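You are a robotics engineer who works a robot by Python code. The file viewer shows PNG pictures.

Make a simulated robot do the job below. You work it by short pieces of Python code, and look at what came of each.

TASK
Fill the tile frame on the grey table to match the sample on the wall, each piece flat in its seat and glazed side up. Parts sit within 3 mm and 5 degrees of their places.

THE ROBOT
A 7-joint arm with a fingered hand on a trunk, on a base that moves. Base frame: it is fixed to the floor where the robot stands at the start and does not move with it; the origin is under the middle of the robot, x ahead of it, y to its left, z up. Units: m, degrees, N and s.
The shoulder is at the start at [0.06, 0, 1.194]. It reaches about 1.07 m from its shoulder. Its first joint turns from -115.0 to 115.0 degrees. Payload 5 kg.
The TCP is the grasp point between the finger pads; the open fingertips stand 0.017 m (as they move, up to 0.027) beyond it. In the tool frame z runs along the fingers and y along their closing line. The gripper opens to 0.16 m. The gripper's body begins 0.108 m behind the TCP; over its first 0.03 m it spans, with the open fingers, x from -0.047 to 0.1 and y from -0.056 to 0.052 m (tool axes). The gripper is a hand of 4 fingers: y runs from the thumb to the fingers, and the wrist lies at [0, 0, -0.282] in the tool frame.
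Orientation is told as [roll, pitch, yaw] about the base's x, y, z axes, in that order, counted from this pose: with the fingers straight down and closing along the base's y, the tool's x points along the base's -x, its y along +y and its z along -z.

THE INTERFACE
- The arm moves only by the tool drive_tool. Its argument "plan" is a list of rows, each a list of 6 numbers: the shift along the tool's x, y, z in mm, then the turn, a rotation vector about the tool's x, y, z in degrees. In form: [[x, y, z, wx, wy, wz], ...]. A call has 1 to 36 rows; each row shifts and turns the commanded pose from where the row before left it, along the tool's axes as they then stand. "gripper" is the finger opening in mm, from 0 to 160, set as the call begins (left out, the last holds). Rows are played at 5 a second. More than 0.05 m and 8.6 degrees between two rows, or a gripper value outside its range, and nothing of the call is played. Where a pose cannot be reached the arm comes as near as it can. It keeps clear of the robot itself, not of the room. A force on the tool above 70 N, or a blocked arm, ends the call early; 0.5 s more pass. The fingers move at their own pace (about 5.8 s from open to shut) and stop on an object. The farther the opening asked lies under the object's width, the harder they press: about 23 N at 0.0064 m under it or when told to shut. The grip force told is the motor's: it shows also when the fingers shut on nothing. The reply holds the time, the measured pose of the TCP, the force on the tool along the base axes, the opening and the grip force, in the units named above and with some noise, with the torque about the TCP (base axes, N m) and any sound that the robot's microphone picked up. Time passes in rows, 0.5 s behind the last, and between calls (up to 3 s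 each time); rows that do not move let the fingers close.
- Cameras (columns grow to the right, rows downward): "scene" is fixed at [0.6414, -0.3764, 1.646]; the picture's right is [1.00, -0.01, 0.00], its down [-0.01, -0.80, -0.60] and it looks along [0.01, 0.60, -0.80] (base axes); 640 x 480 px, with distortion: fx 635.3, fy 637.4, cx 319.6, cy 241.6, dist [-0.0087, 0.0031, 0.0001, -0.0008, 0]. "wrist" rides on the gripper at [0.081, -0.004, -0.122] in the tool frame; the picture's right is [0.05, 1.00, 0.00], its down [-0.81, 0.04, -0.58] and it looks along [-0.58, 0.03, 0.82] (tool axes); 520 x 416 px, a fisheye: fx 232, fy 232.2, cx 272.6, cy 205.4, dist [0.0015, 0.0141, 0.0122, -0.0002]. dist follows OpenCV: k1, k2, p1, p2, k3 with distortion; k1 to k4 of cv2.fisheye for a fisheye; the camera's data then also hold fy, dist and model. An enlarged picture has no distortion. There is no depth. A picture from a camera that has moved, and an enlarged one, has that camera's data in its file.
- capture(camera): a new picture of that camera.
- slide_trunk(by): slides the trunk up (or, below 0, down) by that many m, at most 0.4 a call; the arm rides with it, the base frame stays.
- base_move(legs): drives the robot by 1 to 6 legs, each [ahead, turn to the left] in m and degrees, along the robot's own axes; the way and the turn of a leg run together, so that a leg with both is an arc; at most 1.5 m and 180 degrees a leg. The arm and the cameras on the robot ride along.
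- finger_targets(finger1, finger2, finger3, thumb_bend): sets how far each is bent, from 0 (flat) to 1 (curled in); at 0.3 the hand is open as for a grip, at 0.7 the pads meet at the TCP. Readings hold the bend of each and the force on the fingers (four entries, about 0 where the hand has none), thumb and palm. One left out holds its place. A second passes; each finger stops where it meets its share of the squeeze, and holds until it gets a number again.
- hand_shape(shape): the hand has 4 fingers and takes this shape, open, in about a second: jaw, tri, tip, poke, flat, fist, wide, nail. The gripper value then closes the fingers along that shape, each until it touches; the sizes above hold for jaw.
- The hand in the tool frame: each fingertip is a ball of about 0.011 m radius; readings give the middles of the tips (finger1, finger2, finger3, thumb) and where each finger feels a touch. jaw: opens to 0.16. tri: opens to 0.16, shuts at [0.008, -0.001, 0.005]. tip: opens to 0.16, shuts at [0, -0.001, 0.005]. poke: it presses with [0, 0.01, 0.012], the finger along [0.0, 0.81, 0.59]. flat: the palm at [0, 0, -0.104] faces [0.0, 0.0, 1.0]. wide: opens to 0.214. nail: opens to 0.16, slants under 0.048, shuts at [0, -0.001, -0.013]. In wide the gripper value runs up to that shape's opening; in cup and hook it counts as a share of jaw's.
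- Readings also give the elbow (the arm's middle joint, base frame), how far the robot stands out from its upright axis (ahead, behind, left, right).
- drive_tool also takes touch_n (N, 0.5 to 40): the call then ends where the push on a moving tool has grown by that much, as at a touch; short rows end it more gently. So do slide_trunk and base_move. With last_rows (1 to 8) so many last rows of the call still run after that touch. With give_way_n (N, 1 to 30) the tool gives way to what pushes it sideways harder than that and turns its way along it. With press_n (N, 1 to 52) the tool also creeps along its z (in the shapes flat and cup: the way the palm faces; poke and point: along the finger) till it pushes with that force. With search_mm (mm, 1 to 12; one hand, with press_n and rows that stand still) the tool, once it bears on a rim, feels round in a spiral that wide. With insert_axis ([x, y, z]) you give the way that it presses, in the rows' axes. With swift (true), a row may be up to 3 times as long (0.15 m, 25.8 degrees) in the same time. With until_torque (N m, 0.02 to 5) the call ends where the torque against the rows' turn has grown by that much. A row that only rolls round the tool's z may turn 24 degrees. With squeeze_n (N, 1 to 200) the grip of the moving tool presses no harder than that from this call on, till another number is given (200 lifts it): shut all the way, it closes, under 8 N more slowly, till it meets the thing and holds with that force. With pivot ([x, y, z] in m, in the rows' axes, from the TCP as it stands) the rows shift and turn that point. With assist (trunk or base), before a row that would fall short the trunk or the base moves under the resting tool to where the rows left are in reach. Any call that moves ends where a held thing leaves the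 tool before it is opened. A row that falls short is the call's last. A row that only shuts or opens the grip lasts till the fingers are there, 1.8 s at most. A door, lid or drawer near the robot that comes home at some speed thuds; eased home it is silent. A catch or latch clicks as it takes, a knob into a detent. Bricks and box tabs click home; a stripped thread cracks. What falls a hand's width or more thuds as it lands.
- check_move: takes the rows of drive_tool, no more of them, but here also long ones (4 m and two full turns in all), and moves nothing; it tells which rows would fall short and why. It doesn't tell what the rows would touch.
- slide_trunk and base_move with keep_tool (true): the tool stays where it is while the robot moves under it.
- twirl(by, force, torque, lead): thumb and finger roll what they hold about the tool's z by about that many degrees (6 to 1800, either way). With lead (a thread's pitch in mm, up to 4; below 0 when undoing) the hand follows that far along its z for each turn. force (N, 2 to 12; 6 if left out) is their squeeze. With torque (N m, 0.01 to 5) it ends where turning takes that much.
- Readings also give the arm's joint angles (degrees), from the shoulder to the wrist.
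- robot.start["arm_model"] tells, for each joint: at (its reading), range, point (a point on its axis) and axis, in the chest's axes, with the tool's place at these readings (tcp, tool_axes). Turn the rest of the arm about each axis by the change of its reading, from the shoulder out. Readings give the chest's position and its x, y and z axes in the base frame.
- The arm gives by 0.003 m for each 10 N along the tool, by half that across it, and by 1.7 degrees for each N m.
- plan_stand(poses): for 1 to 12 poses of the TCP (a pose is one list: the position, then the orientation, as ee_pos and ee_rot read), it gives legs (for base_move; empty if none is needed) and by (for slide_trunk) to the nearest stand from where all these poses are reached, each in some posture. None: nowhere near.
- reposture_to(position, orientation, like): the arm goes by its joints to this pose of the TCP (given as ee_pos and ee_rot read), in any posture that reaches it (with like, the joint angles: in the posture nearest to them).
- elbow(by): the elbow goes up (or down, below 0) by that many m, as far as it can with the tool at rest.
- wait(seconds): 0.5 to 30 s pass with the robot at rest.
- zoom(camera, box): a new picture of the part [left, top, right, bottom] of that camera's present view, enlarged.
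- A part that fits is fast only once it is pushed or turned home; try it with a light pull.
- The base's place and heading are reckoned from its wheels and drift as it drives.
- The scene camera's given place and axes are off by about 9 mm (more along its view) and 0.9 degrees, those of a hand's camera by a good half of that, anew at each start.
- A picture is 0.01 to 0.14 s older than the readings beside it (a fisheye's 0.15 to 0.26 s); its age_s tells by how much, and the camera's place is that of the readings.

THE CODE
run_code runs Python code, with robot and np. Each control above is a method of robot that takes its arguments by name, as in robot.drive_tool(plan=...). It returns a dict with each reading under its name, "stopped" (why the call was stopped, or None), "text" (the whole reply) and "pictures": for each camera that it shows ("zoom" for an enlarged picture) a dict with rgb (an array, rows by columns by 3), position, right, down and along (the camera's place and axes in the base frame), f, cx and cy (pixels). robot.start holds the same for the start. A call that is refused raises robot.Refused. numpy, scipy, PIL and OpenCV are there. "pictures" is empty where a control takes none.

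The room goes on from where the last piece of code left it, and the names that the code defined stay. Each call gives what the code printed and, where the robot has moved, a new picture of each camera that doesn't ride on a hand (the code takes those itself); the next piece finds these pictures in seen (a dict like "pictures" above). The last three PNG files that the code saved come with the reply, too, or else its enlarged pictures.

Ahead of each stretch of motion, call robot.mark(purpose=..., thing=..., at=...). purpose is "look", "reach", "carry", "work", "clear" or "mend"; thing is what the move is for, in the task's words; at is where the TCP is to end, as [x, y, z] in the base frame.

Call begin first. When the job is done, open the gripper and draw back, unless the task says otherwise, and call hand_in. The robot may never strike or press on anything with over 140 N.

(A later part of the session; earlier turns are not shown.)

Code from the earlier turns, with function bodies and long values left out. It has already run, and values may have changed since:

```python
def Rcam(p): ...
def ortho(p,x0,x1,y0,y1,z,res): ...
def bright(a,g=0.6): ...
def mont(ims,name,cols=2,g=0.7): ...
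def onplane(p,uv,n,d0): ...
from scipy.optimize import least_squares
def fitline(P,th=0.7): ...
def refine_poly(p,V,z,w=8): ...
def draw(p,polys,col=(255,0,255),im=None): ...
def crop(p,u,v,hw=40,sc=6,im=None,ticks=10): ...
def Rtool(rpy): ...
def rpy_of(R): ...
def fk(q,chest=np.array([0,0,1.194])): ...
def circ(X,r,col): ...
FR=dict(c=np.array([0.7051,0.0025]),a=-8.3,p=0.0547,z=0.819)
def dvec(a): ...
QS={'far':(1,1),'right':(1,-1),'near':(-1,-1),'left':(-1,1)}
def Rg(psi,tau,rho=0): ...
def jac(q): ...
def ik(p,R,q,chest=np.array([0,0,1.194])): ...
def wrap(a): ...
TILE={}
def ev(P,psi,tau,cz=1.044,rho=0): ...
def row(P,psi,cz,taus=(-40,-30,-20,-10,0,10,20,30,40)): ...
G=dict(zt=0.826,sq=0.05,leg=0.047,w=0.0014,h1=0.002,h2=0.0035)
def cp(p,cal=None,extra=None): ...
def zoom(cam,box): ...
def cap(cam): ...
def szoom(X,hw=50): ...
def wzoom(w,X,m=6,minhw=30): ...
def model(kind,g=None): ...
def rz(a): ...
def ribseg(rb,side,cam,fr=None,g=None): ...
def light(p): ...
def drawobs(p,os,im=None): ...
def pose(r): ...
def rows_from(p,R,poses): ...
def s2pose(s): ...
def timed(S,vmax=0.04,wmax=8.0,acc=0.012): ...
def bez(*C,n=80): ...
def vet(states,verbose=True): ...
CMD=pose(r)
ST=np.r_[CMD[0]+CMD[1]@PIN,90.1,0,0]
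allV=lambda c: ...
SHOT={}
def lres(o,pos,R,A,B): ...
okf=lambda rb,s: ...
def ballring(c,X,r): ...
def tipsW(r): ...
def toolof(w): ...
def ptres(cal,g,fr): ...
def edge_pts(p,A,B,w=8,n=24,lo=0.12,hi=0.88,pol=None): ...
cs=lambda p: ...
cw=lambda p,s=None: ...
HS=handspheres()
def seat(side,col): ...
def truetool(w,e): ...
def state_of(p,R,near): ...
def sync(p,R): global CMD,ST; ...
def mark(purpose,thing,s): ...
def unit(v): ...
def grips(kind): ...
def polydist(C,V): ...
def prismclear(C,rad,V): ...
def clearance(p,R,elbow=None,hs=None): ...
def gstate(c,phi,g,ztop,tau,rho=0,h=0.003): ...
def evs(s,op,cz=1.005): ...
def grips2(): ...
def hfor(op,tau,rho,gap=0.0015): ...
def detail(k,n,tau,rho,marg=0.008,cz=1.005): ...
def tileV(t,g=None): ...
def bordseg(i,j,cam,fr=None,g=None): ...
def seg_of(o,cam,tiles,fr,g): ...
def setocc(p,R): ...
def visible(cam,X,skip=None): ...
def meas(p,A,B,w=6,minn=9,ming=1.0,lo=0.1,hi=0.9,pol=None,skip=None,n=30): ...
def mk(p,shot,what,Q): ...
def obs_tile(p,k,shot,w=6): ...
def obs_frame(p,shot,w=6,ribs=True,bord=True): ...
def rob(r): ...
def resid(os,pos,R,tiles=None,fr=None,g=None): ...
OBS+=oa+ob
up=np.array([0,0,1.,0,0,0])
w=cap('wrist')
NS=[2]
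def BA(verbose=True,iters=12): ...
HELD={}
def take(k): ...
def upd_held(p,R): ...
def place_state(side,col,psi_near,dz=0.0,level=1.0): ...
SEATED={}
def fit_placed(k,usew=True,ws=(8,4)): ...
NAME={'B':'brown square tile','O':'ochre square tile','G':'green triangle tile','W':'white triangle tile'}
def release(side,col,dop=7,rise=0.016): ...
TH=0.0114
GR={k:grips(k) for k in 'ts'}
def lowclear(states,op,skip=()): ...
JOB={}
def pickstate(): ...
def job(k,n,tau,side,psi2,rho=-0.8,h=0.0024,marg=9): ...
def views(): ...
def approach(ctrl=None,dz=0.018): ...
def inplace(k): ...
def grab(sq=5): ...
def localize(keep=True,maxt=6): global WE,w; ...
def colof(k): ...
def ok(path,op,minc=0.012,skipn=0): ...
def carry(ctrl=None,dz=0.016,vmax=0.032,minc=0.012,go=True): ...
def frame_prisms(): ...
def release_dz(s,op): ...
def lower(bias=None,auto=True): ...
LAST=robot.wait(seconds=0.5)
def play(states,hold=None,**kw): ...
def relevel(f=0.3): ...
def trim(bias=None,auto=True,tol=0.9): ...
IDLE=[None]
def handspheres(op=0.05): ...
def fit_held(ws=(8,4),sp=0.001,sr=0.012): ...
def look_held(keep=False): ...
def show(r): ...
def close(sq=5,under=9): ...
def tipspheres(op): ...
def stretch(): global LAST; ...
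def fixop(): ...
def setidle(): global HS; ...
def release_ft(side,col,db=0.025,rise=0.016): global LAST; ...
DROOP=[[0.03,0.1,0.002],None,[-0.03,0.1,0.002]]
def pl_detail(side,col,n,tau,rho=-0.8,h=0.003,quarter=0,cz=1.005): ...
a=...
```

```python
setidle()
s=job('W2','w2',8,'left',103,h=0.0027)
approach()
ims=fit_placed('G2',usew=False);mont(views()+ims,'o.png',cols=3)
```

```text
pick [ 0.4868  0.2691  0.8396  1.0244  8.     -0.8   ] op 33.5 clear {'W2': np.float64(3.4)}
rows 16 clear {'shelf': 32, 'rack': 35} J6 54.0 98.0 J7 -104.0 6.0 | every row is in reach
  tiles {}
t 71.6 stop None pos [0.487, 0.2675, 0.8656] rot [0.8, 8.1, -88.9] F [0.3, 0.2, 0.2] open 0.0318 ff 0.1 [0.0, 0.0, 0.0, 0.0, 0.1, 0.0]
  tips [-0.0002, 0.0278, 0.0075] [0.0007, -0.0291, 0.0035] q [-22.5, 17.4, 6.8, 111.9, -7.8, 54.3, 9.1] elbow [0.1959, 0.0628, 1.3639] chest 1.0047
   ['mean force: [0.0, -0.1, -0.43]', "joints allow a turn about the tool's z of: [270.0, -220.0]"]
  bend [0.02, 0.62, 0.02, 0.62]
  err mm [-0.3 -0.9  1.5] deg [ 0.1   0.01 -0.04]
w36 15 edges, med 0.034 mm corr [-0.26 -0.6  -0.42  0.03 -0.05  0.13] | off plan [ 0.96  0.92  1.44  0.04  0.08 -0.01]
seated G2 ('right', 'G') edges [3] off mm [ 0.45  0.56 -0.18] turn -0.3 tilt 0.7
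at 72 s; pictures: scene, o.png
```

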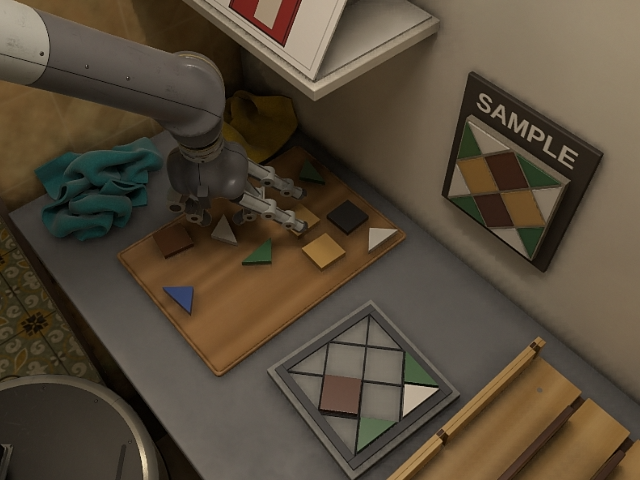

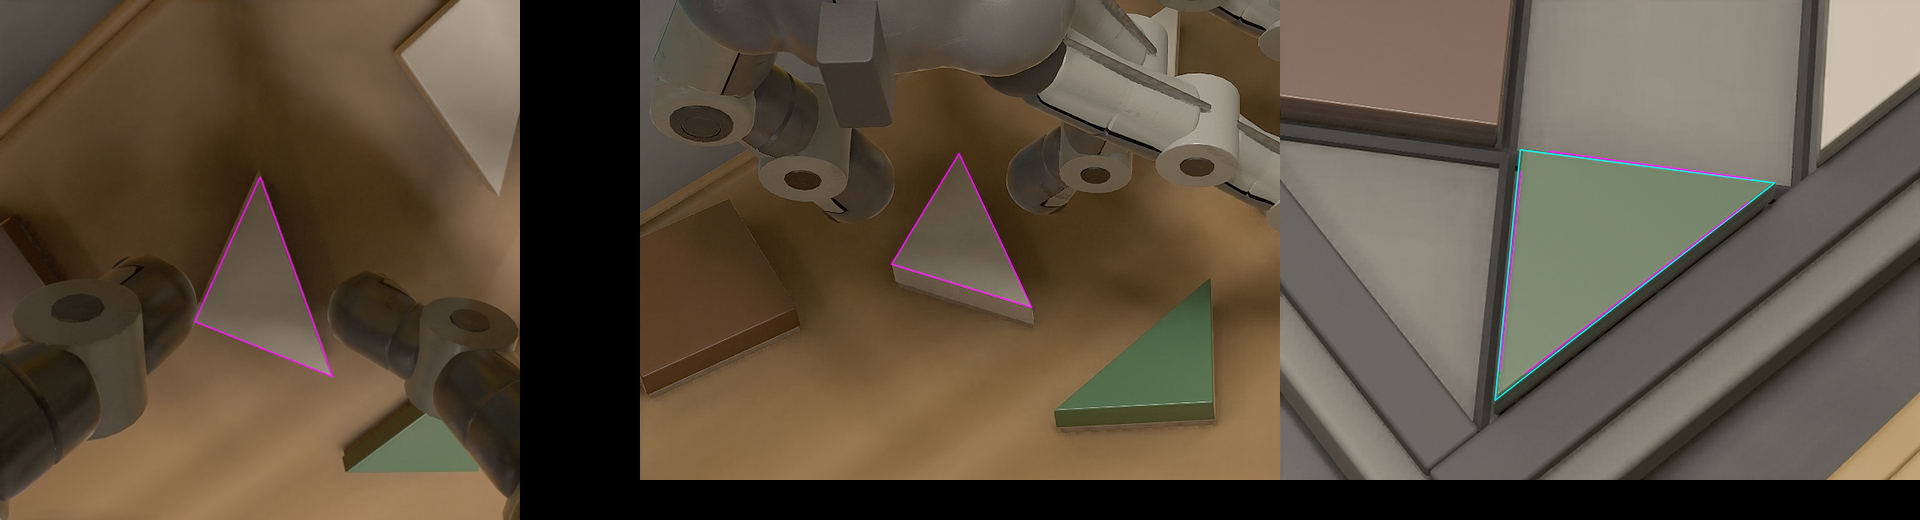

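```python
def close(sq=5):
    k=JOB['k'];play([],hold=1,gripper=0,squeeze_n=sq)
    if LAST['finger_force']<2: play([],hold=2)
    setidle();TILE[k]['unsure']=True;localize(keep=False);take(k);mont(fit_held((14,8,4)),'o1.png')
JOB['h']=0.0021;setidle()
grab(sq=4)
```

```text
t 73.4 stop None pos [0.4861, 0.2678, 0.8459] rot [0.8, 8.1, -88.8] F [1.2, 0.1, 3.6] open 0.0318 ff 0.0 [0.1, 0.0, 0.0, 0.0, 2.3, 0.0]
  tips [-0.0002, 0.0278, 0.0075] [0.0007, -0.0291, 0.0035] q [-22.4, 18.9, 6.9, 113.1, -6.8, 51.3, 9.6] elbow [0.2086, 0.0675, 1.3592] chest 1.0048
   ['mean force: [-0.35, 0.06, 2.35]', 'touch: [-, -, -, [-0.0083, -0.0329, 0.0189]]', "joints allow a turn about the tool's z of: [270.0, -220.0]"]
  bend [0.02, 0.62, 0.02, 0.62]
  err mm [-1.2 -0.6  0.4] deg [0.1  0.01 0.06]
w37 11 edges, med 0.059 mm corr [0.25 0.05 0.69 0.05 0.01 0.06] | off plan [-0.47  0.33  0.59  0.09  0.14  0.06]
  at grasp, off [-0.5  0.3  0.6]
  tile check 3 edges, max 0.52 mm
t 74.7 stop None pos [0.4856, 0.2678, 0.8459] rot [0.7, 8.1, -88.8] F [-1.5, 0.8, 3.0] open 0.0206 ff 4.2 [0.1, 3.3, 0.1, 0.1, 6.1, 0.1]
  tips [-0.0005, 0.0219, 0.0064] [0.0006, -0.0242, 0.0042] q [-22.4, 18.9, 6.9, 113.1, -6.8, 51.4, 9.6] elbow [0.2057, 0.0651, 1.3586] chest 1.0047
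   ['mean force: [-0.89, 0.27, 2.93]', 'touch: [-, [-0.0042, 0.0124, 0.0075], -, [-0.0063, -0.021, 0.0128]]', "joints allow a turn about the tool's z of: [270.0, -220.0]"]
  bend [0.09, 0.65, 0.09, 0.65]
  err mm [-1.2 -0.9 -0.2] deg [-0.04  0.04 -0.02]
w38 3 edges, med 0.022 mm corr [ 0.23  0.11  0.34 -0.01  0.   -0.  ] | off plan [-0.47 -0.08  0.31  0.04 -0.07  0.12]
held W2 edges 3 3 res 0.12 moved in hand mm [-0.58 -0.6  -0.27] deg [-0.01 -0.04 -0.06] | c [0.4885 0.2629 0.8371] phi 24.0 tilt 0.0
at 75 s; pictures: scene, o1.png
```

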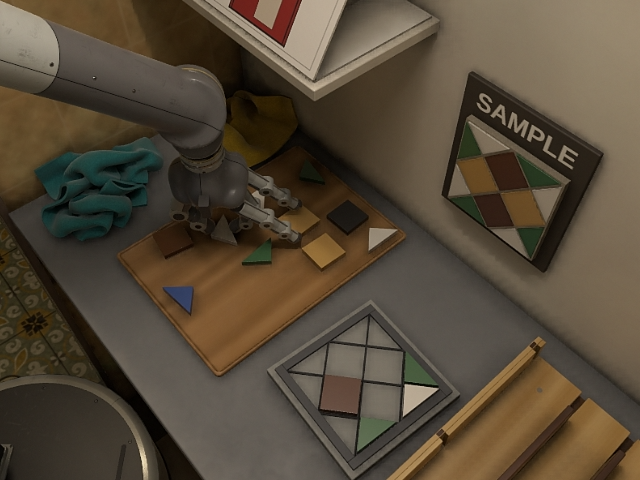

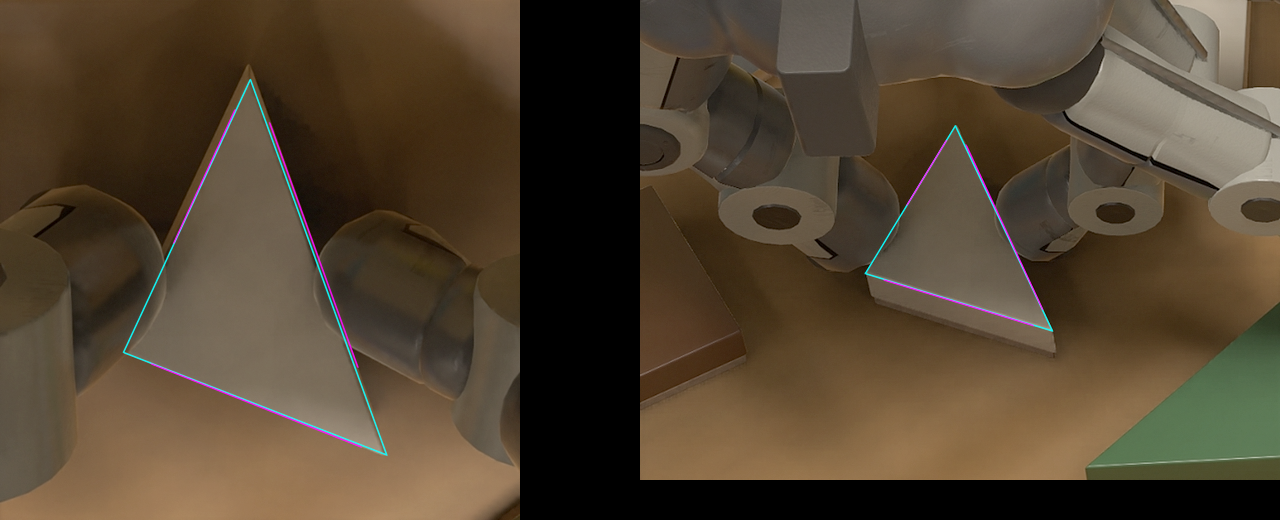

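```python
def resid(os,pos,R,tiles=None,fr=None,g=None):
    out=[]
    for o in os:
        A,B=seg_of(o,pos,tiles or TILE,fr or FR,g or G);r=lres(o,pos,R,A,B)
        if o['what'][0]=='tile':
            e=B-A
            if e[1]*(pos-A)[0]-e[0]*(pos-A)[1]>0:
                r2=lres(o,pos,R,A-[0,0,.0085],B-[0,0,.0085])
                if abs(r2).sum()<abs(r).sum(): r=r2
        out.append(r)
    return np.concatenate(out)
fit_held((4,))
IDLE[0]=DROOP
carry([ST+up*0.04,ST+up*0.05+[0,-0.05,0,0,0,0]]);print(LAST['fingertips'])
```

```text
held W2 edges 3 3 res 0.06 moved in hand mm [-0.03 -0.07 -0.07] deg [-0.07 -0.04  0.06] | c [0.4885 0.2629 0.8372] phi 23.9 tilt 0.1
hover [  0.6266   0.0232   0.8657 104.0104   8.1522  -0.5407]
rows 19 clear {'shelf': 34, 'teal': 80} J6 52.0 82.0 J7 -125.0 5.0 | every row is in reach
  tiles {}
t 79.1 stop None pos [0.6254, 0.0218, 0.8716] rot [0.2, 8.1, 14.0] F [-0.3, 0.0, -0.1] open 0.02 ff 3.1 [0.0, 3.1, 0.0, 0.0, 3.0, 0.1]
  tips [0.0003, 0.0196, 0.0064] [-0.0009, -0.0227, 0.0038] q [7.7, 33.7, 15.0, 86.3, -33.4, 82.2, -117.8] elbow [0.3067, -0.0244, 1.3046] chest 1.0047
   ['mean force: [0.47, 0.06, -0.65]', 'touch: [-, [-0.0038, 0.0123, 0.0075], -, [-0.0045, -0.0145, 0.007]]', "joints allow a turn about the tool's z of: [360.0, -60.0]"]
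  bend [0.15, 0.65, 0.16, 0.65]
  err mm [-1.7 -2.  -0.6] deg [-0.32 -0.13 -0.04]
w39 49 edges, med 0.027 mm corr [-0.99 -1.02  0.71  0.1   0.07 -0.03] | off plan [-0.51 -2.41 -1.35 -0.03 -0.01  0.22]
held W2 edges 3 1 res 0.07 moved in hand mm [0.29 0.08 0.02] deg [0.06 0.05 0.  ] | c [0.6315 0.0247 0.8616] phi 126.7 tilt 0.3
seat (array([0.6323, 0.0271, 0.8355]), np.float64(126.76715640850847))
[[0.0299, 0.109, -0.0035], [0.0003, 0.0196, 0.0064], [-0.0305, 0.1084, -0.0026], [-0.0009, -0.0227, 0.0038]]
at 79 s; pictures: scene, o.png
```

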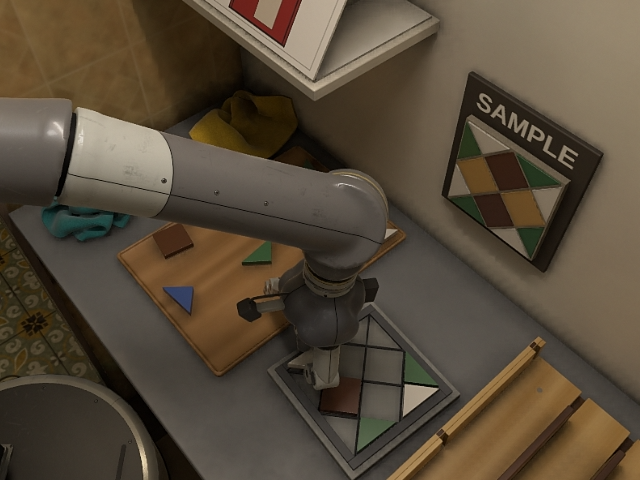

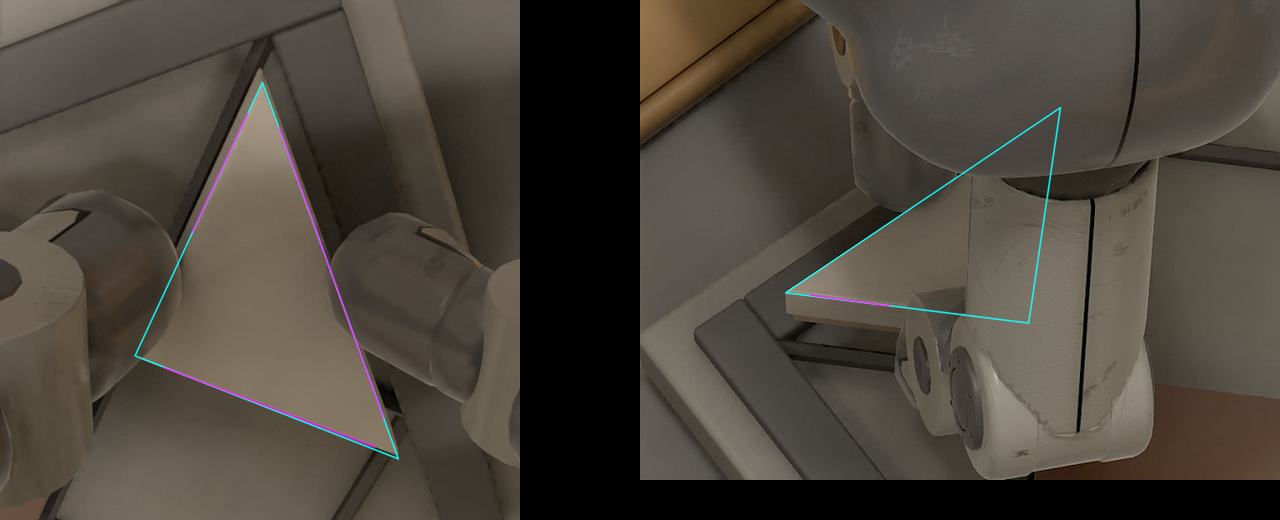

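```python
def relok(t,c,ph,dz):
    e=(t['c']-c-[0,0,TH+dz])*1000;da=(t['phi']-ph+45)%90-45;l=rz(ph).T@e
    if t['kind']=='t':
        over=[l[0]+abs(da)*.55,(-l[0]+l[1])*.707+abs(da)*.4,(-l[0]-l[1])*.707+abs(da)*.4];good=over[0]<0.35 and max(over[1:])<1.35
    else: over=[abs(l[0])+abs(da)*.43,abs(l[1])+abs(da)*.43];good=max(over)<1.05
    print('  from seat centre',e.round(2),'turn %.2f'%da,'toward edges',np.round(over,2));return good and e[2]<1.8
def lower(bias=None,auto=True):
    k=JOB['k'];side=JOB['side'];c,ph=seat(side,k[0]);t=TILE[k];setidle();s=place_state(side,k[0],JOB['psi2']);dz=release_dz(s,LAST['opening'])
    b=dvec(ph)*-(bias if bias is not None else 0.0006 if t['kind']=='t' else 0);s=s+np.r_[b,0,0,0]+up*dz;print('release dz %.1f mm'%(dz*1000))
    mark('carry',NAME[k[0]],s)
    play(timed(bez(ST,s+up*(ST[2]-s[2])*.6,s),vmax=0.004,acc=0.003),touch_n=3.5)
    a,_=look_held(keep=False)
    if relok(t,c,ph,dz) and auto: a+=release(side,k[0])
    else: print('NOT RELEASED')
    mont(a,'o.png')
def trim(bias=None,auto=True):
    k=JOB['k'];side=JOB['side'];c,ph=seat(side,k[0]);t=TILE[k];dz=release_dz(place_state(side,k[0],JOB['psi2']),LAST['opening'])
    b=dvec(ph)*-(bias if bias is not None else 0.0006 if t['kind']=='t' else 0);tgt=c+b+[0,0,TH+dz+.0003]
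    s=ST+np.r_[tgt-t['c'],-((t['phi']-ph+45)%90-45),0,0];mark('carry',NAME[k[0]],s)
    play([(ST+s)/2,s],touch_n=3.5);a,_=look_held()
    if relok(t,c,ph,dz) and auto: a+=release(side,k[0])
    else: print('NOT RELEASED')
    mont(a,'o.png')
def release(side,col,dop=8,rise=0.016):
    k=HELD['k'];goal=ST+up*rise;mark('clear',NAME[k[0]],goal)
    play(np.vstack([ST,timed(bez(ST,goal),vmax=0.008,acc=0.005)]),gripper=round(LAST['opening']*1000+dop,1));setidle()
    t=TILE[k];t.pop('held');t['placed']=True;t['unsure']=True;SEATED[k]=(side,col);t['c'][2]=FR['z']+TH;HELD.clear()
    localize(keep=False);return fit_placed(k)
lower()
```

```text
release dz 3.3 mm
t 80.7 stop None pos [0.6267, 0.0244, 0.8603] rot [0.7, 7.9, 14.0] F [-0.3, 0.1, 0.6] open 0.0204 ff 3.1 [0.1, 4.1, 0.1, 0.1, 3.1, 0.1]
  tips [0.0003, 0.0196, 0.0064] [-0.0009, -0.0227, 0.0038] q [7.9, 34.5, 15.2, 86.7, -32.7, 80.6, -117.2] elbow [0.3112, -0.0256, 1.3005] chest 1.0047
   ['mean force: [-0.37, 0.4, 0.73]', 'touch: [-, [-0.0034, 0.0138, 0.0102], -, [-0.0034, -0.0143, 0.0066]]', "joints allow a turn about the tool's z of: [360.0, -60.0]"]
  bend [0.15, 0.65, 0.15, 0.65]
  err mm [-1.1  1.1  0.9] deg [ 0.14 -0.17 -0.1 ]
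w40 46 edges, med 0.026 mm corr [-0.34 -0.76  0.38  0.08 -0.03 -0.06] | off plan [-0.62  0.42  0.81 -0.07 -0.16 -0.16]
held W2 edges 3 1 res 0.07 moved in hand mm [ 0.07 -0.06  0.  ] deg [ 0.08  0.05 -0.04] | c [0.632 0.027 0.851] phi 126.7 tilt 0.1
  from seat centre [-0.3  -0.13  0.83] turn -0.02 toward edges [ 0.09  0.18 -0.27]
t 83.0 stop None pos [0.6268, 0.0248, 0.8757] rot [0.7, 7.9, 14.0] F [0.1, 0.1, -0.3] open 0.0261 ff 0.2 [0.0, 0.0, 0.1, 0.0, 0.0, 0.0]
  tips [-0.0001, 0.0244, 0.0064] [0.0004, -0.0264, 0.0055] q [7.8, 33.5, 15.2, 85.8, -33.2, 82.9, -118.2] elbow [0.3044, -0.0233, 1.3043] chest 1.0047
   ['mean force: [-0.23, 0.28, 0.04]', "joints allow a turn about the tool's z of: [360.0, -60.0]"]
  bend [0.01, 0.63, 0.03, 0.64]
  err mm [-0.4  1.1 -0.5] deg [-0.05 -0.05 -0.03]
w41 43 edges, med 0.029 mm corr [ 0.24 -0.18  0.76  0.02  0.06 -0.01] | off plan [ 0.19  1.03 -0.01 -0.01  0.05 -0.01]
seated W2 ('left', 'W') edges [2, 3] off mm [0.47 0.02 0.14] turn 0.2 tilt 0.3
at 83 s; pictures: scene, o.png
```

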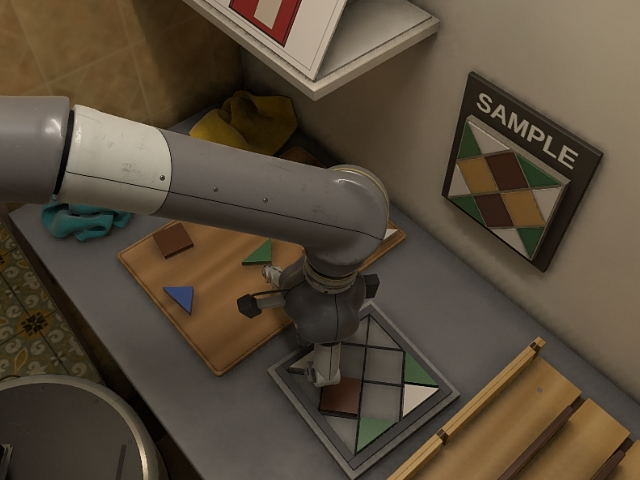

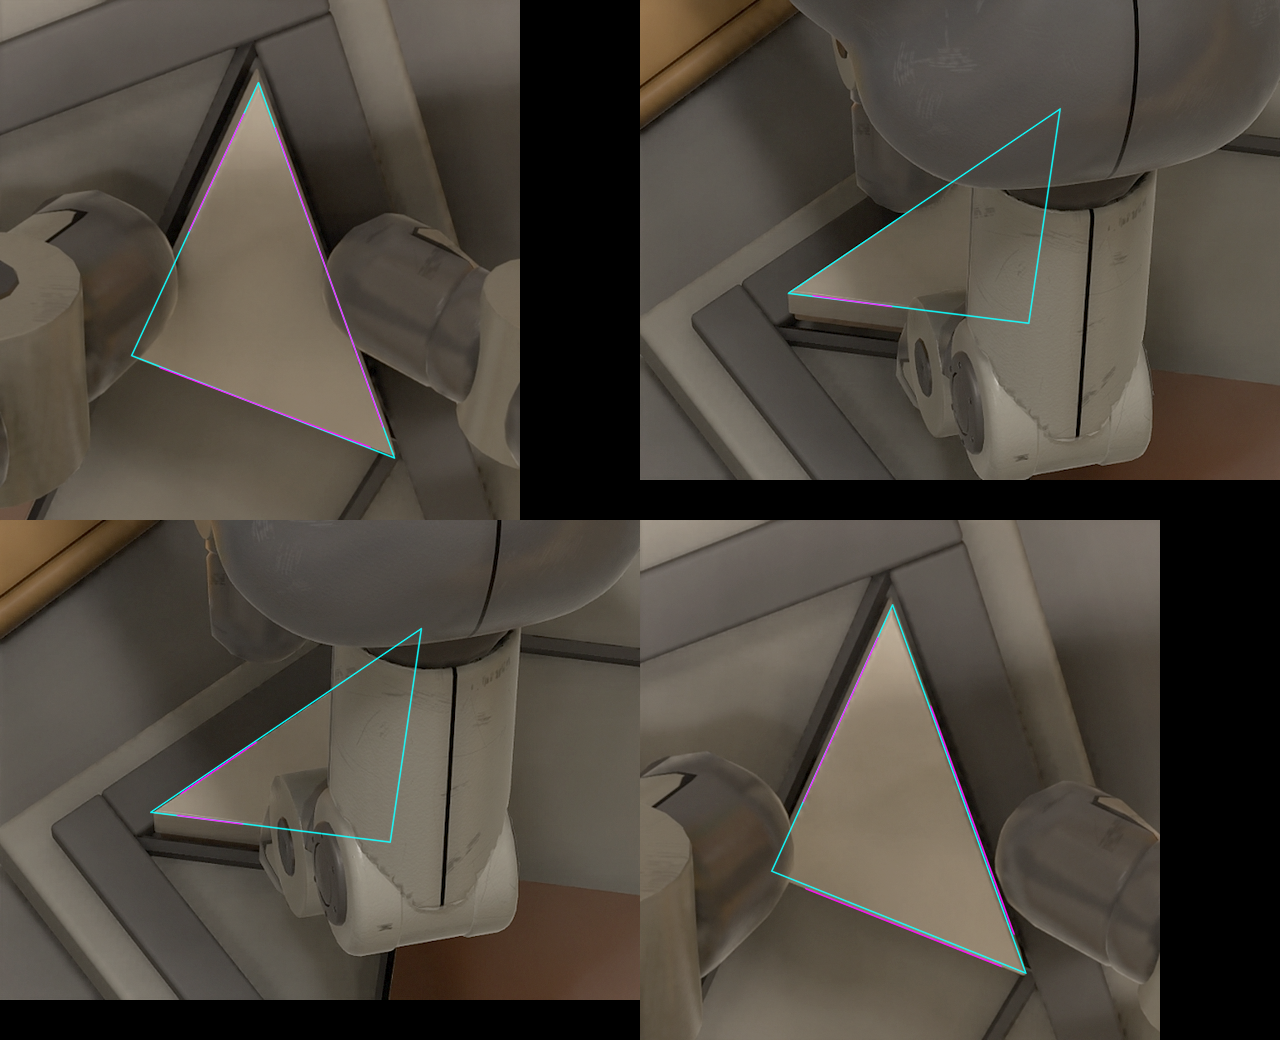

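```python
s=job('G3','vr',8,'near',37,h=0.003);hov=s+up*.018
approach([ST+up*0.025,hov+up*0.03+[-0.02,-0.04,0,0,4,0]])
if abs(ST[3]-s[3])<2 and inplace('G3') and grab(sq=4):
    IDLE[0]=DROOP;carry([ST+up*0.035,ST+up*0.045+[0,-0.05,0,0,0,0]])
```

```text
pick [  0.556    0.2133   0.8399 -41.8557   8.      -0.8   ] op 40.6 clear {'G3': np.float64(3.8)}
rows 22 clear {'shelf': 30} J6 52.0 84.0 J7 -125.0 46.0 | every row is in reach
  tiles {}
t 87.9 stop None pos [0.5563, 0.2116, 0.8643] rot [0.9, 8.0, -132.0] F [1.0, -0.6, -0.2] open 0.0391 ff 0.1 [0.1, 0.0, 0.0, 0.0, 0.0, 0.1]
  tips [0.0005, 0.0306, 0.0064] [0.0007, -0.0329, 0.0047] q [-26.0, 19.9, -5.2, 108.3, -7.0, 51.8, 45.2] elbow [0.2123, 0.0703, 1.3535] chest 1.0047
   ['mean force: [-0.02, -0.2, -0.04]', "joints allow a turn about the tool's z of: [230.0, -250.0]"]
  bend [0.01, 0.6, 0.03, 0.6]
  err mm [ 0.5 -0.9 -0.1] deg [-0.06 -0.07 -0.27]
w42 16 edges, med 0.069 mm corr [-0.2  -0.34  0.01  0.07  0.14 -0.18] | off plan [ 1.55 -0.52 -0.91  0.11  0.16 -0.09]
  tile check 3 edges, max 0.41 mm
t 89.5 stop None pos [0.5539, 0.2131, 0.8468] rot [0.8, 8.0, -131.9] F [-0.5, -0.1, 0.4] open 0.0391 ff 0.0 [0.0, 0.0, 0.0, 0.1, 0.1, 0.0]
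  tips [0.0005, 0.0306, 0.0064] [0.0007, -0.0329, 0.0047] q [-26.1, 21.1, -5.0, 109.3, -6.0, 49.1, 45.8] elbow [0.2202, 0.0737, 1.3518] chest 1.0047
   ['mean force: [0.2, -0.01, 0.25]', "joints allow a turn about the tool's z of: [230.0, -250.0]"]
  bend [0.01, 0.6, 0.03, 0.6]
  err mm [-1.9  0.6  0.4] deg [ 0.01  0.01 -0.16]
w43 14 edges, med 0.076 mm corr [-0.18  0.12 -0.59 -0.    0.07 -0.02] | off plan [-0.29  0.54  0.65 -0.01  0.06 -0.04]
  at grasp, off [-0.3  0.5  0.7]
  tile check 3 edges, max 0.33 mm
t 90.8 stop None pos [0.554, 0.2131, 0.8468] rot [0.8, 8.0, -131.9] F [-0.5, -0.7, 0.6] open 0.0264 ff 3.3 [0.1, 4.0, 0.0, 0.0, 3.9, 0.0]
  tips [0.0005, 0.0239, 0.0067] [-0.0006, -0.0252, 0.0039] q [-26.1, 21.1, -5.0, 109.4, -6.0, 49.1, 45.8] elbow [0.2202, 0.0737, 1.3518] chest 1.0047
   ['mean force: [0.09, 0.01, 0.32]', 'touch: [-, [-0.0004, 0.0168, 0.0099], -, [-0.0007, -0.017, 0.0103]]', "joints allow a turn about the tool's z of: [230.0, -250.0]"]
  bend [0.11, 0.63, 0.09, 0.63]
  err mm [-1.5  0.  -0.3] deg [-0.01  0.07 -0.15]
w44 11 edges, med 0.060 mm corr [-0.18  0.02 -0.65  0.    0.07 -0.02] | off plan [ 0.22  0.1  -0.   -0.    0.01 -0.01]
held G3 edges 3 1 res 0.12 moved in hand mm [-0.24 -0.05  0.13] deg [-0.08  0.08  0.17] | c [0.5515 0.2171 0.8368] phi 138.0 tilt 0.1
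hover [ 0.6311 -0.004   0.8667 36.9397  7.9885 -0.7928]
rows 16 clear {'shelf': 33} J6 50.0 77.0 J7 -67.0 46.0 | every row is in reach
  tiles {}
t 94.6 stop None pos [0.6312, -0.0056, 0.872] rot [0.6, 8.0, -53.1] F [0.2, 0.5, -0.7] open 0.0263 ff 4.0 [0.0, 3.9, 0.0, 0.0, 3.7, 0.0]
  tips [0.0005, 0.0239, 0.0067] [-0.0006, -0.0252, 0.0039] q [6.2, 31.1, 3.3, 88.9, -16.1, 76.5, -64.2] elbow [0.2904, -0.0241, 1.3169] chest 1.0028
   ['mean force: [-0.19, -0.23, -0.1]', 'touch: [-, [-0.0006, 0.0171, 0.0106], -, [-0.0012, -0.016, 0.0089]]', "joints allow a turn about the tool's z of: [330.0, -130.0]"]
  bend [0.18, 0.63, 0.14, 0.63]
  err mm [-0.7 -1.2 -1.2] deg [-0.11  0.17 -0.12]
w45 25 edges, med 0.030 mm corr [-0.2   0.21  0.27  0.01  0.04 -0.08] | off plan [-0.44 -1.09  0.16  0.05  0.09  0.19]
held G3 edges 3 0 res 0.13 moved in hand mm [ 0.04  0.29 -0.08] deg [ 0.07 -0.08 -0.47] | c [ 0.627  -0.0087  0.8632] phi -142.7 tilt 0.2
seat (array([ 0.6272, -0.0078,  0.8355]), np.float64(-143.23284359149153))
at 95 s; pictures: scene, o1.png, o.png
```

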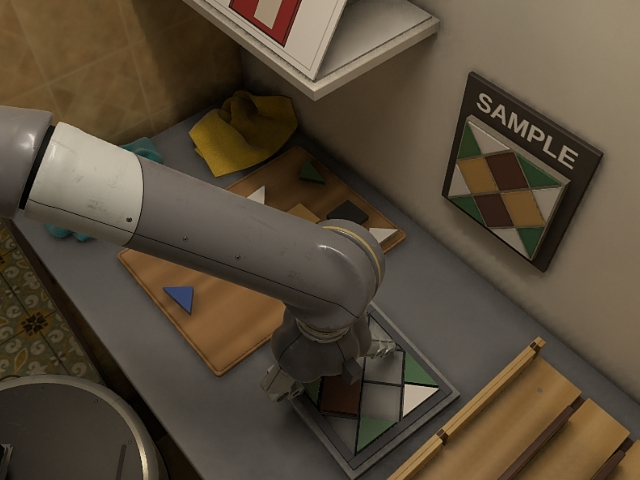

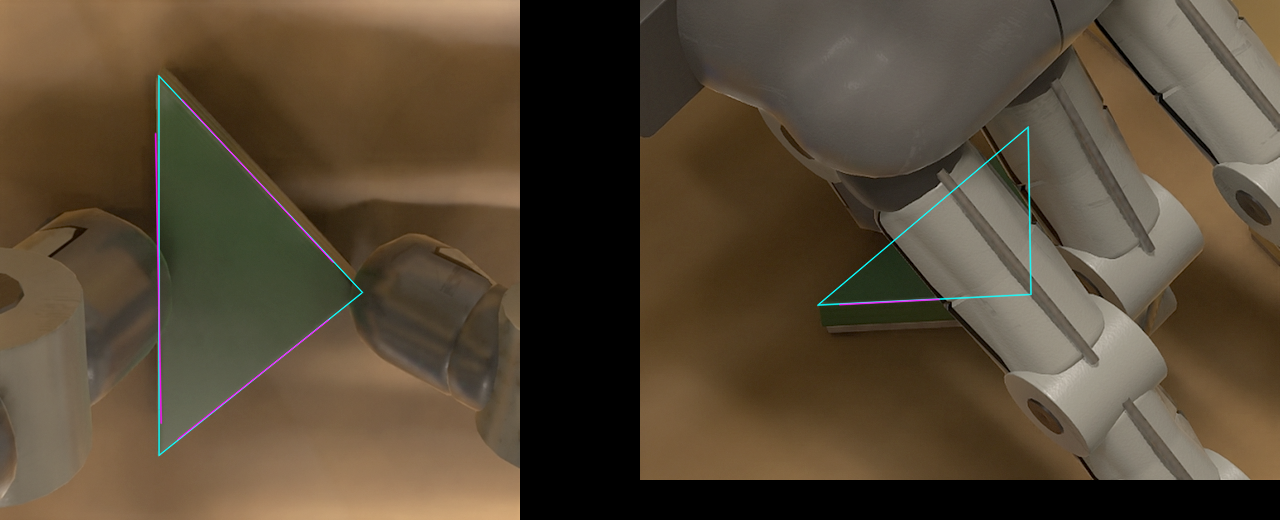

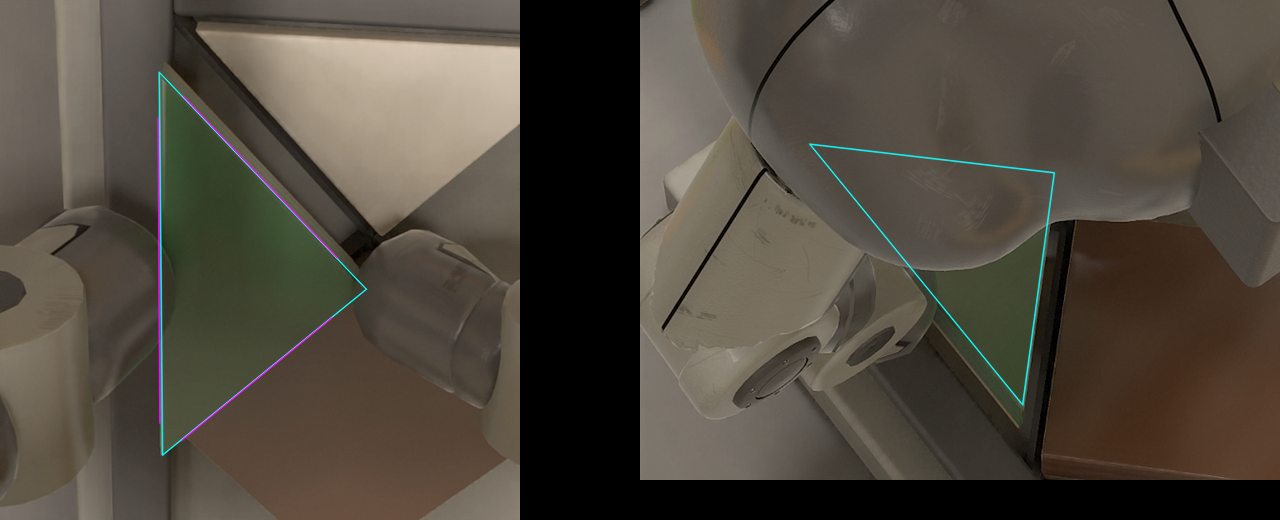

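```python
lower(bias=0.0005)
```

```text
release dz 7.8 mm
t 96.0 stop None pos [0.6312, -0.0045, 0.8653] rot [0.7, 8.0, -53.8] F [0.9, 0.2, 2.4] open 0.0263 ff 4.3 [0.0, 6.9, 0.0, 0.1, 4.1, 0.0]
  tips [0.0005, 0.0239, 0.0067] [-0.0006, -0.0252, 0.0039] q [6.1, 31.5, 3.3, 89.5, -15.5, 75.2, -63.3] elbow [0.2957, -0.0223, 1.3138] chest 1.0028
   ['mean force: [0.17, -0.34, 2.31]', 'touch: [-, [0.0007, 0.0191, 0.0135], -, [-0.0012, -0.0167, 0.0086]]', "joints allow a turn about the tool's z of: [330.0, -130.0]"]
  bend [0.18, 0.63, 0.14, 0.63]
  err mm [-0.9 -0.2  0.4] deg [-0.12  0.04 -0.36]
w46 23 edges, med 0.016 mm corr [0.84 0.47 0.9  0.02 0.01 0.07] | off plan [-0.31  0.27  0.7  -0.04  0.01 -0.  ]
held G3 edges 3 0 res 0.09 moved in hand mm [ 0.08 -0.17 -0.01] deg [-0.01 -0.06  0.11] | c [ 0.6272 -0.0072  0.8554] phi -143.4 tilt 0.0
  from seat centre [-0.09  0.54  0.71] turn -0.14 toward edges [-0.17 -0.1   0.58]
t 98.2 stop None pos [0.6317, -0.003, 0.8803] rot [0.8, 8.2, -53.5] F [-0.9, -0.1, 0.4] open 0.0324 ff 0.1 [0.1, 0.0, 0.0, 0.0, 0.0, 0.0]
  tips [-0.0001, 0.0274, 0.0063] [-0.0006, -0.0299, 0.0045] q [6.1, 30.5, 3.3, 88.8, -16.2, 77.3, -63.9] elbow [0.2903, -0.0217, 1.3177] chest 1.0028
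   ['mean force: [-0.26, 0.0, -0.2]', "joints allow a turn about the tool's z of: [330.0, -130.0]"]
  bend [0.02, 0.61, 0.04, 0.62]
  err mm [-0.1  1.  -1.3] deg [ 0.1   0.07 -0.04]
w47 29 edges, med 0.046 mm corr [-0.59  0.01 -0.95 -0.    0.14 -0.04] | off plan [-0.31  0.   -1.14 -0.02 -0.04 -0.04]
seated G3 ('near', 'G') edges [1, 3] off mm [ 0.19 -0.17  0.04] turn -0.7 tilt 0.2
at 98 s; pictures: scene, o.png
```

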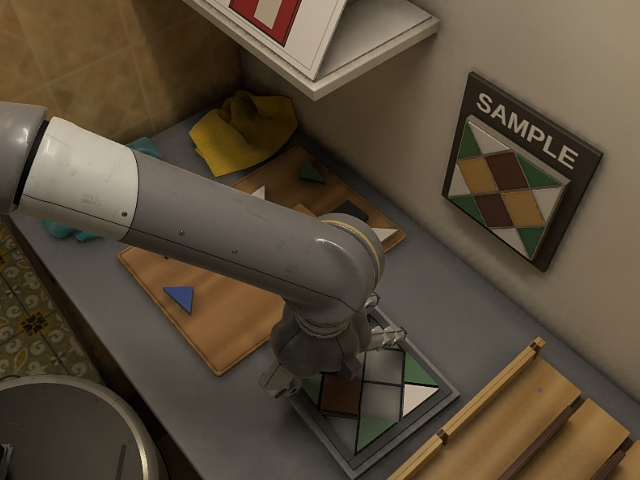

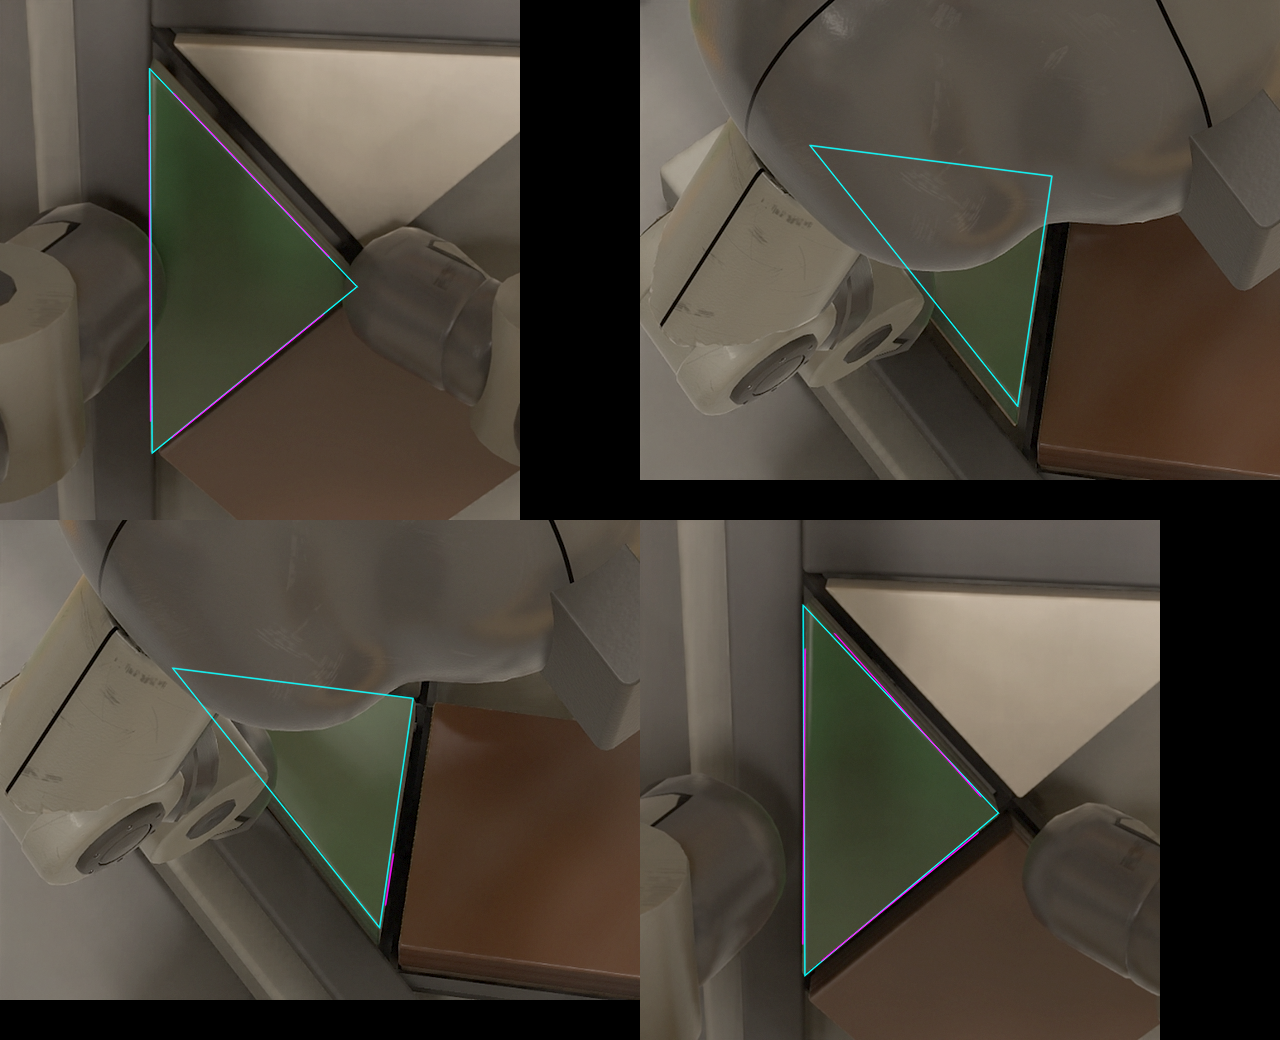

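```python
def localize(keep=True,maxt=6):
    global w,WE
    w=cap('wrist');NS[0]+=1;shot='w%d'%NS[0];setocc(*toolof(w));c=cp(w);Z=[];cand=[]
    for k,t in TILE.items():
        if t.get('gone') or t.get('held') or t.get('unsure') or t.get('placed'): continue
        V=tileV(t);d=V.mean(0)-c['position'];ang=np.degrees(np.arccos(unit(d)@c['along']))
        if ang<52 and visible(c['position'],V,k).mean()>0.6: cand.append((np.linalg.norm(V.mean(0)-ST[:3]),k))
    for _,k in sorted(cand)[:maxt]: Z.append((k,wzoom(w,tileV(TILE[k]),m=10)))
    fc=np.r_[FR['c'],FR['z']];atf=np.linalg.norm(fc-ST[:3])<0.13
    if atf:
        for sa,sb in QS.values():
            X=fc+rz(FR['a']+45)@[sa*.043,sb*.043,0]
            if np.degrees(np.arccos(unit(X-c['position'])@c['along']))<50: Z.append((None,wzoom(w,X+(model('s')*1.9)@rz(FR['a']+45).T,m=0)))
    elif np.degrees(np.arccos(unit(fc-c['position'])@c['along']))<48: Z.append((None,wzoom(w,fc,minhw=70)))
    e=np.zeros(6)
    for ww,sg in((14,.0008),(7,.0004),(4,.0002)):
        os=[];ims=[]
        if HELD: upd_held(*truetool(w,e))
        for k,z in Z:
            z['extra']=e;o=obs_tile(z,k,shot,ww) if k else obs_frame(z,shot,ww*.8)
            if not k and atf and ww<5:
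                for j in SEATED:
                    if not TILE[j].get('unsure'): o+=obs_tile(z,j,shot,3)
            os+=o;ims.append(drawobs(z,o))
        if len(os)<2: print('NO LANDMARKS');e=WE.copy();break
        def f(x): cc=cp(w,None,x);return np.r_[rob(resid(os,cc['position'],Rcam(cc))/sg),x/np.r_[[.0011]*3,[.0015]*3]]
        s=least_squares(f,e,x_scale=1e-3);e=s.x
    SHOT[shot]=e;WE=e;w['extra']=e
    if keep: OBS.extend([o for o in os if not(o['what'][0]=='tile' and o['what'][1] in SEATED)])
    old=ST.copy();sync(*truetool(w,e));setocc(*CMD)
    print(shot,len(os),'edges, med %.3f mm'%(np.median(np.abs(s.fun[:-6]))*.2 if len(os)>1 else 9),'corr',np.r_[e[:3]*1000,np.degrees(e[3:])].round(2),'| off plan',np.r_[(ST-old)[:3]*1000,(ST-old)[3:]].round(2))
    return ims
def survey():
    z=szoom(np.r_[FR['c'],FR['z']],hw=120);c=cp(z);o=obs_frame(z,'S',5);print('frame',len(o),'edges, max %.2f mm'%(np.percentile(np.abs(resid(o,c['position'],Rcam(c))),90)*1000))
    for k in SEATED:
        fit_placed(k,usew=False,ws=(4,3));t=TILE[k];t['R']=rz(t['phi']);t['c'][2]=FR['z']+TH;t['unsure']=False
    return z
def close(sq=5):
    global w
    k=JOB['k'];play([],hold=1,gripper=0,squeeze_n=sq)
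    if LAST['finger_force']<0.5*sq: play([],hold=2)
    setidle();TILE[k]['unsure']=True;e=WE.copy();w=cap('wrist');w['extra']=e;sync(*truetool(w,e));setocc(*CMD);take(k);mont(fit_held((14,8,4)),'o1.png')
s=job('B2','y',0,'far',82,h=0.0026)
approach();z=survey();mont(views()+[z],'o.png',cols=3)
```

```text
pick [ 0.4084  0.2467  0.8395 31.0815  0.     -0.8   ] op 57.1 clear {'B2': np.float64(3.6)}
rows 14 clear {'shelf': 77, 'teal': 69, 'yellow': 33} J6 55.0 78.0 J7 -66.0 -11.0 | every row is in reach
  tiles {}
t 101.6 stop None pos [0.4076, 0.2472, 0.8652] rot [0.7, 0.2, -58.8] F [-0.2, 0.1, 0.4] open 0.0543 ff 0.0 [0.0, 0.0, 0.1, 0.1, 0.0, 0.1]
  tips [0.0002, 0.0389, 0.007] [0.0006, -0.0413, 0.0052] q [-22.5, 9.9, 13.7, 122.2, -17.7, 55.4, -7.9] elbow [0.1545, 0.0489, 1.3788] chest 1.0028
   ['mean force: [-0.02, 0.39, 0.06]', "joints allow a turn about the tool's z of: [180.0, -170.0]"]
  bend [0.02, 0.56, 0.01, 0.57]
  err mm [-1.1  0.1  1.2] deg [0.12 0.19 0.12]
w48 7 edges, med 0.073 mm corr [ 0.7   0.26 -0.51  0.01 -0.    0.02] | off plan [ 0.61  0.   -0.1   0.25  0.15  0.04]
frame 28 edges, max 0.08 mm
seated B1 ('near', 'B') edges [4] off mm [-0.29  0.13 -0.32] turn -0.3 tilt 0.3
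seated W1 ('right', 'W') edges [3] off mm [ 0.79  0.18 -0.02] turn -0.0 tilt 0.1
seated G1 ('far', 'G') edges [3] off mm [-0.07  0.03 -0.17] turn -0.1 tilt 0.8
seated G2 ('right', 'G') edges [3] off mm [ 0.46  0.58 -0.19] turn -0.3 tilt 0.7
seated W2 ('left', 'W') edges [3] off mm [ 0.48  0.12 -0.02] turn 0.1 tilt 0.1
seated G3 ('near', 'G') edges [3] off mm [ 0.02  0.34 -0.13] turn -0.8 tilt 0.8
at 102 s; pictures: scene, o.png
```

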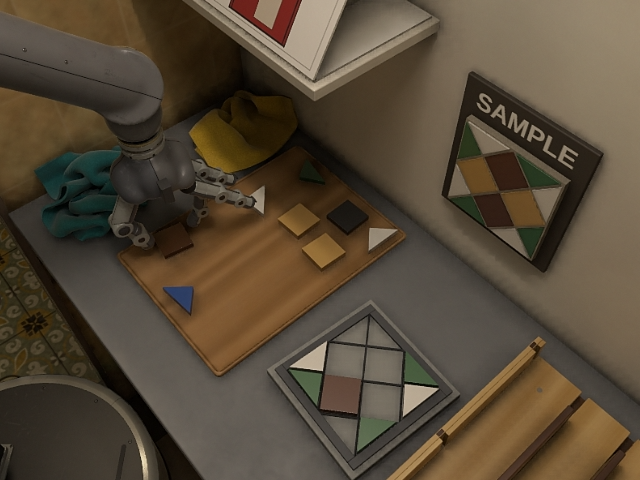

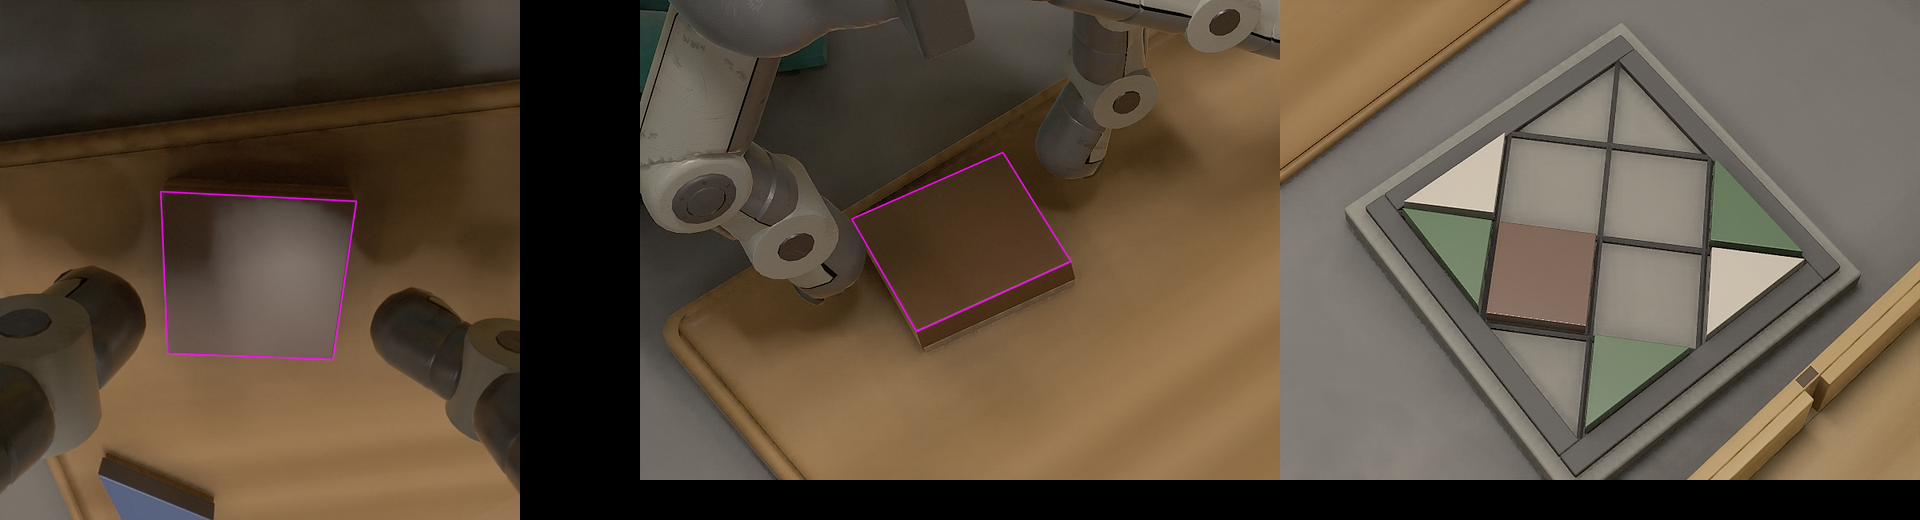

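```python
setidle()
if inplace('B2') and grab(sq=4):
    IDLE[0]=DROOP;carry([ST+up*0.04,ST+up*0.05+[0.02,-0.05,0,0,0,0]])
```

```text
tile check 3 edges, max 0.34 mm
t 103.2 stop None pos [0.409, 0.249, 0.8468] rot [0.8, 0.2, -59.3] F [0.2, -0.6, 0.4] open 0.0543 ff 0.1 [0.1, 0.0, 0.1, 0.0, 0.0, 0.0]
  tips [0.0002, 0.0389, 0.007] [0.0006, -0.0413, 0.0052] q [-22.9, 11.7, 13.6, 123.0, -17.5, 52.4, -5.8] elbow [0.1643, 0.0546, 1.3751] chest 1.0028
   ['mean force: [0.13, -0.03, 0.25]', "joints allow a turn about the tool's z of: [190.0, -200.0]"]
  bend [0.02, 0.56, 0.01, 0.57]
  err mm [0.3 1.9 0.8] deg [ 0.17  0.1  -0.38]
w49 7 edges, med 0.067 mm corr [ 1.08 -0.38  0.35  0.04  0.01  0.02] | off plan [ 0.15  1.57  0.39 -0.29  0.17  0.1 ]
  at grasp, off [0.1 1.6 0.4]
  tile check 4 edges, max 0.34 mm
t 104.3 stop None pos [0.409, 0.249, 0.8466] rot [0.8, 0.2, -59.3] F [0.2, 0.5, 0.9] open 0.0447 ff 4.0 [0.0, 3.7, 0.0, 0.0, 3.7, 0.0]
  tips [-0.0001, 0.033, 0.006] [0.0001, -0.0347, 0.0039] q [-22.9, 11.7, 13.6, 123.0, -17.5, 52.4, -5.8] elbow [0.1643, 0.0546, 1.3751] chest 1.0027
   ['mean force: [-0.26, -0.18, 0.11]', 'touch: [-, [-0.0001, 0.0241, 0.0093], -, [-0.0006, -0.0251, 0.0083]]', "joints allow a turn about the tool's z of: [190.0, -200.0]"]
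  bend [0.09, 0.59, 0.08, 0.59]
  err mm [0.1 0.3 0.2] deg [ 0.08 -0.07 -0.1 ]
held B2 edges 4 2 res 0.08 moved in hand mm [ 0.21  1.45 -0.05] deg [0.19 0.11 0.35] | c [0.4093 0.2475 0.837 ] phi -59.3 tilt 0.2
hover [ 0.7298  0.0221  0.8657 81.8285  0.0564 -0.8846]
rows 18 clear {'shelf': 31, 'rack': 75, 'teal': 63, 'yellow': 32} J6 53.0 81.0 J7 -105.0 -10.0 | every row is in reach
  tiles {}
t 108.5 stop None pos [0.7277, 0.021, 0.8745] rot [0.5, -0.5, -8.5] F [0.6, -0.7, -0.8] open 0.0447 ff 3.7 [0.0, 3.8, 0.1, 0.0, 3.6, 0.0]
  tips [-0.0001, 0.033, 0.006] [0.0001, -0.0347, 0.0039] q [4.7, 41.9, 10.7, 70.5, -30.0, 80.0, -98.4] elbow [0.3481, -0.0145, 1.2658] chest 1.0027
   ['mean force: [0.4, -0.37, -1.13]', 'touch: [-, [0.0006, 0.0251, 0.0094], -, [-0.0004, -0.0249, 0.0079]]', "joints allow a turn about the tool's z of: [360.0, -80.0]"]
  bend [0.18, 0.59, 0.18, 0.59]
  err mm [-1.9 -1.6  2.3] deg [-0.46 -0.49 -0.33]
w50 77 edges, med 0.072 mm corr [-0.38  0.41 -0.66  0.01  0.04 -0.05] | off plan [-1.5  -0.73  2.72 -0.03 -0.53  0.43]
held B2 edges 4 2 res 0.1 moved in hand mm [-0.15  0.09 -0.01] deg [ 0.    0.18 -0.14] | c [0.7296 0.0215 0.8657] phi -8.1 tilt 0.6
seat (array([0.7309, 0.0222, 0.8355]), np.float64(-8.232843591491534))
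at 109 s; pictures: scene, o1.png, o.png
```

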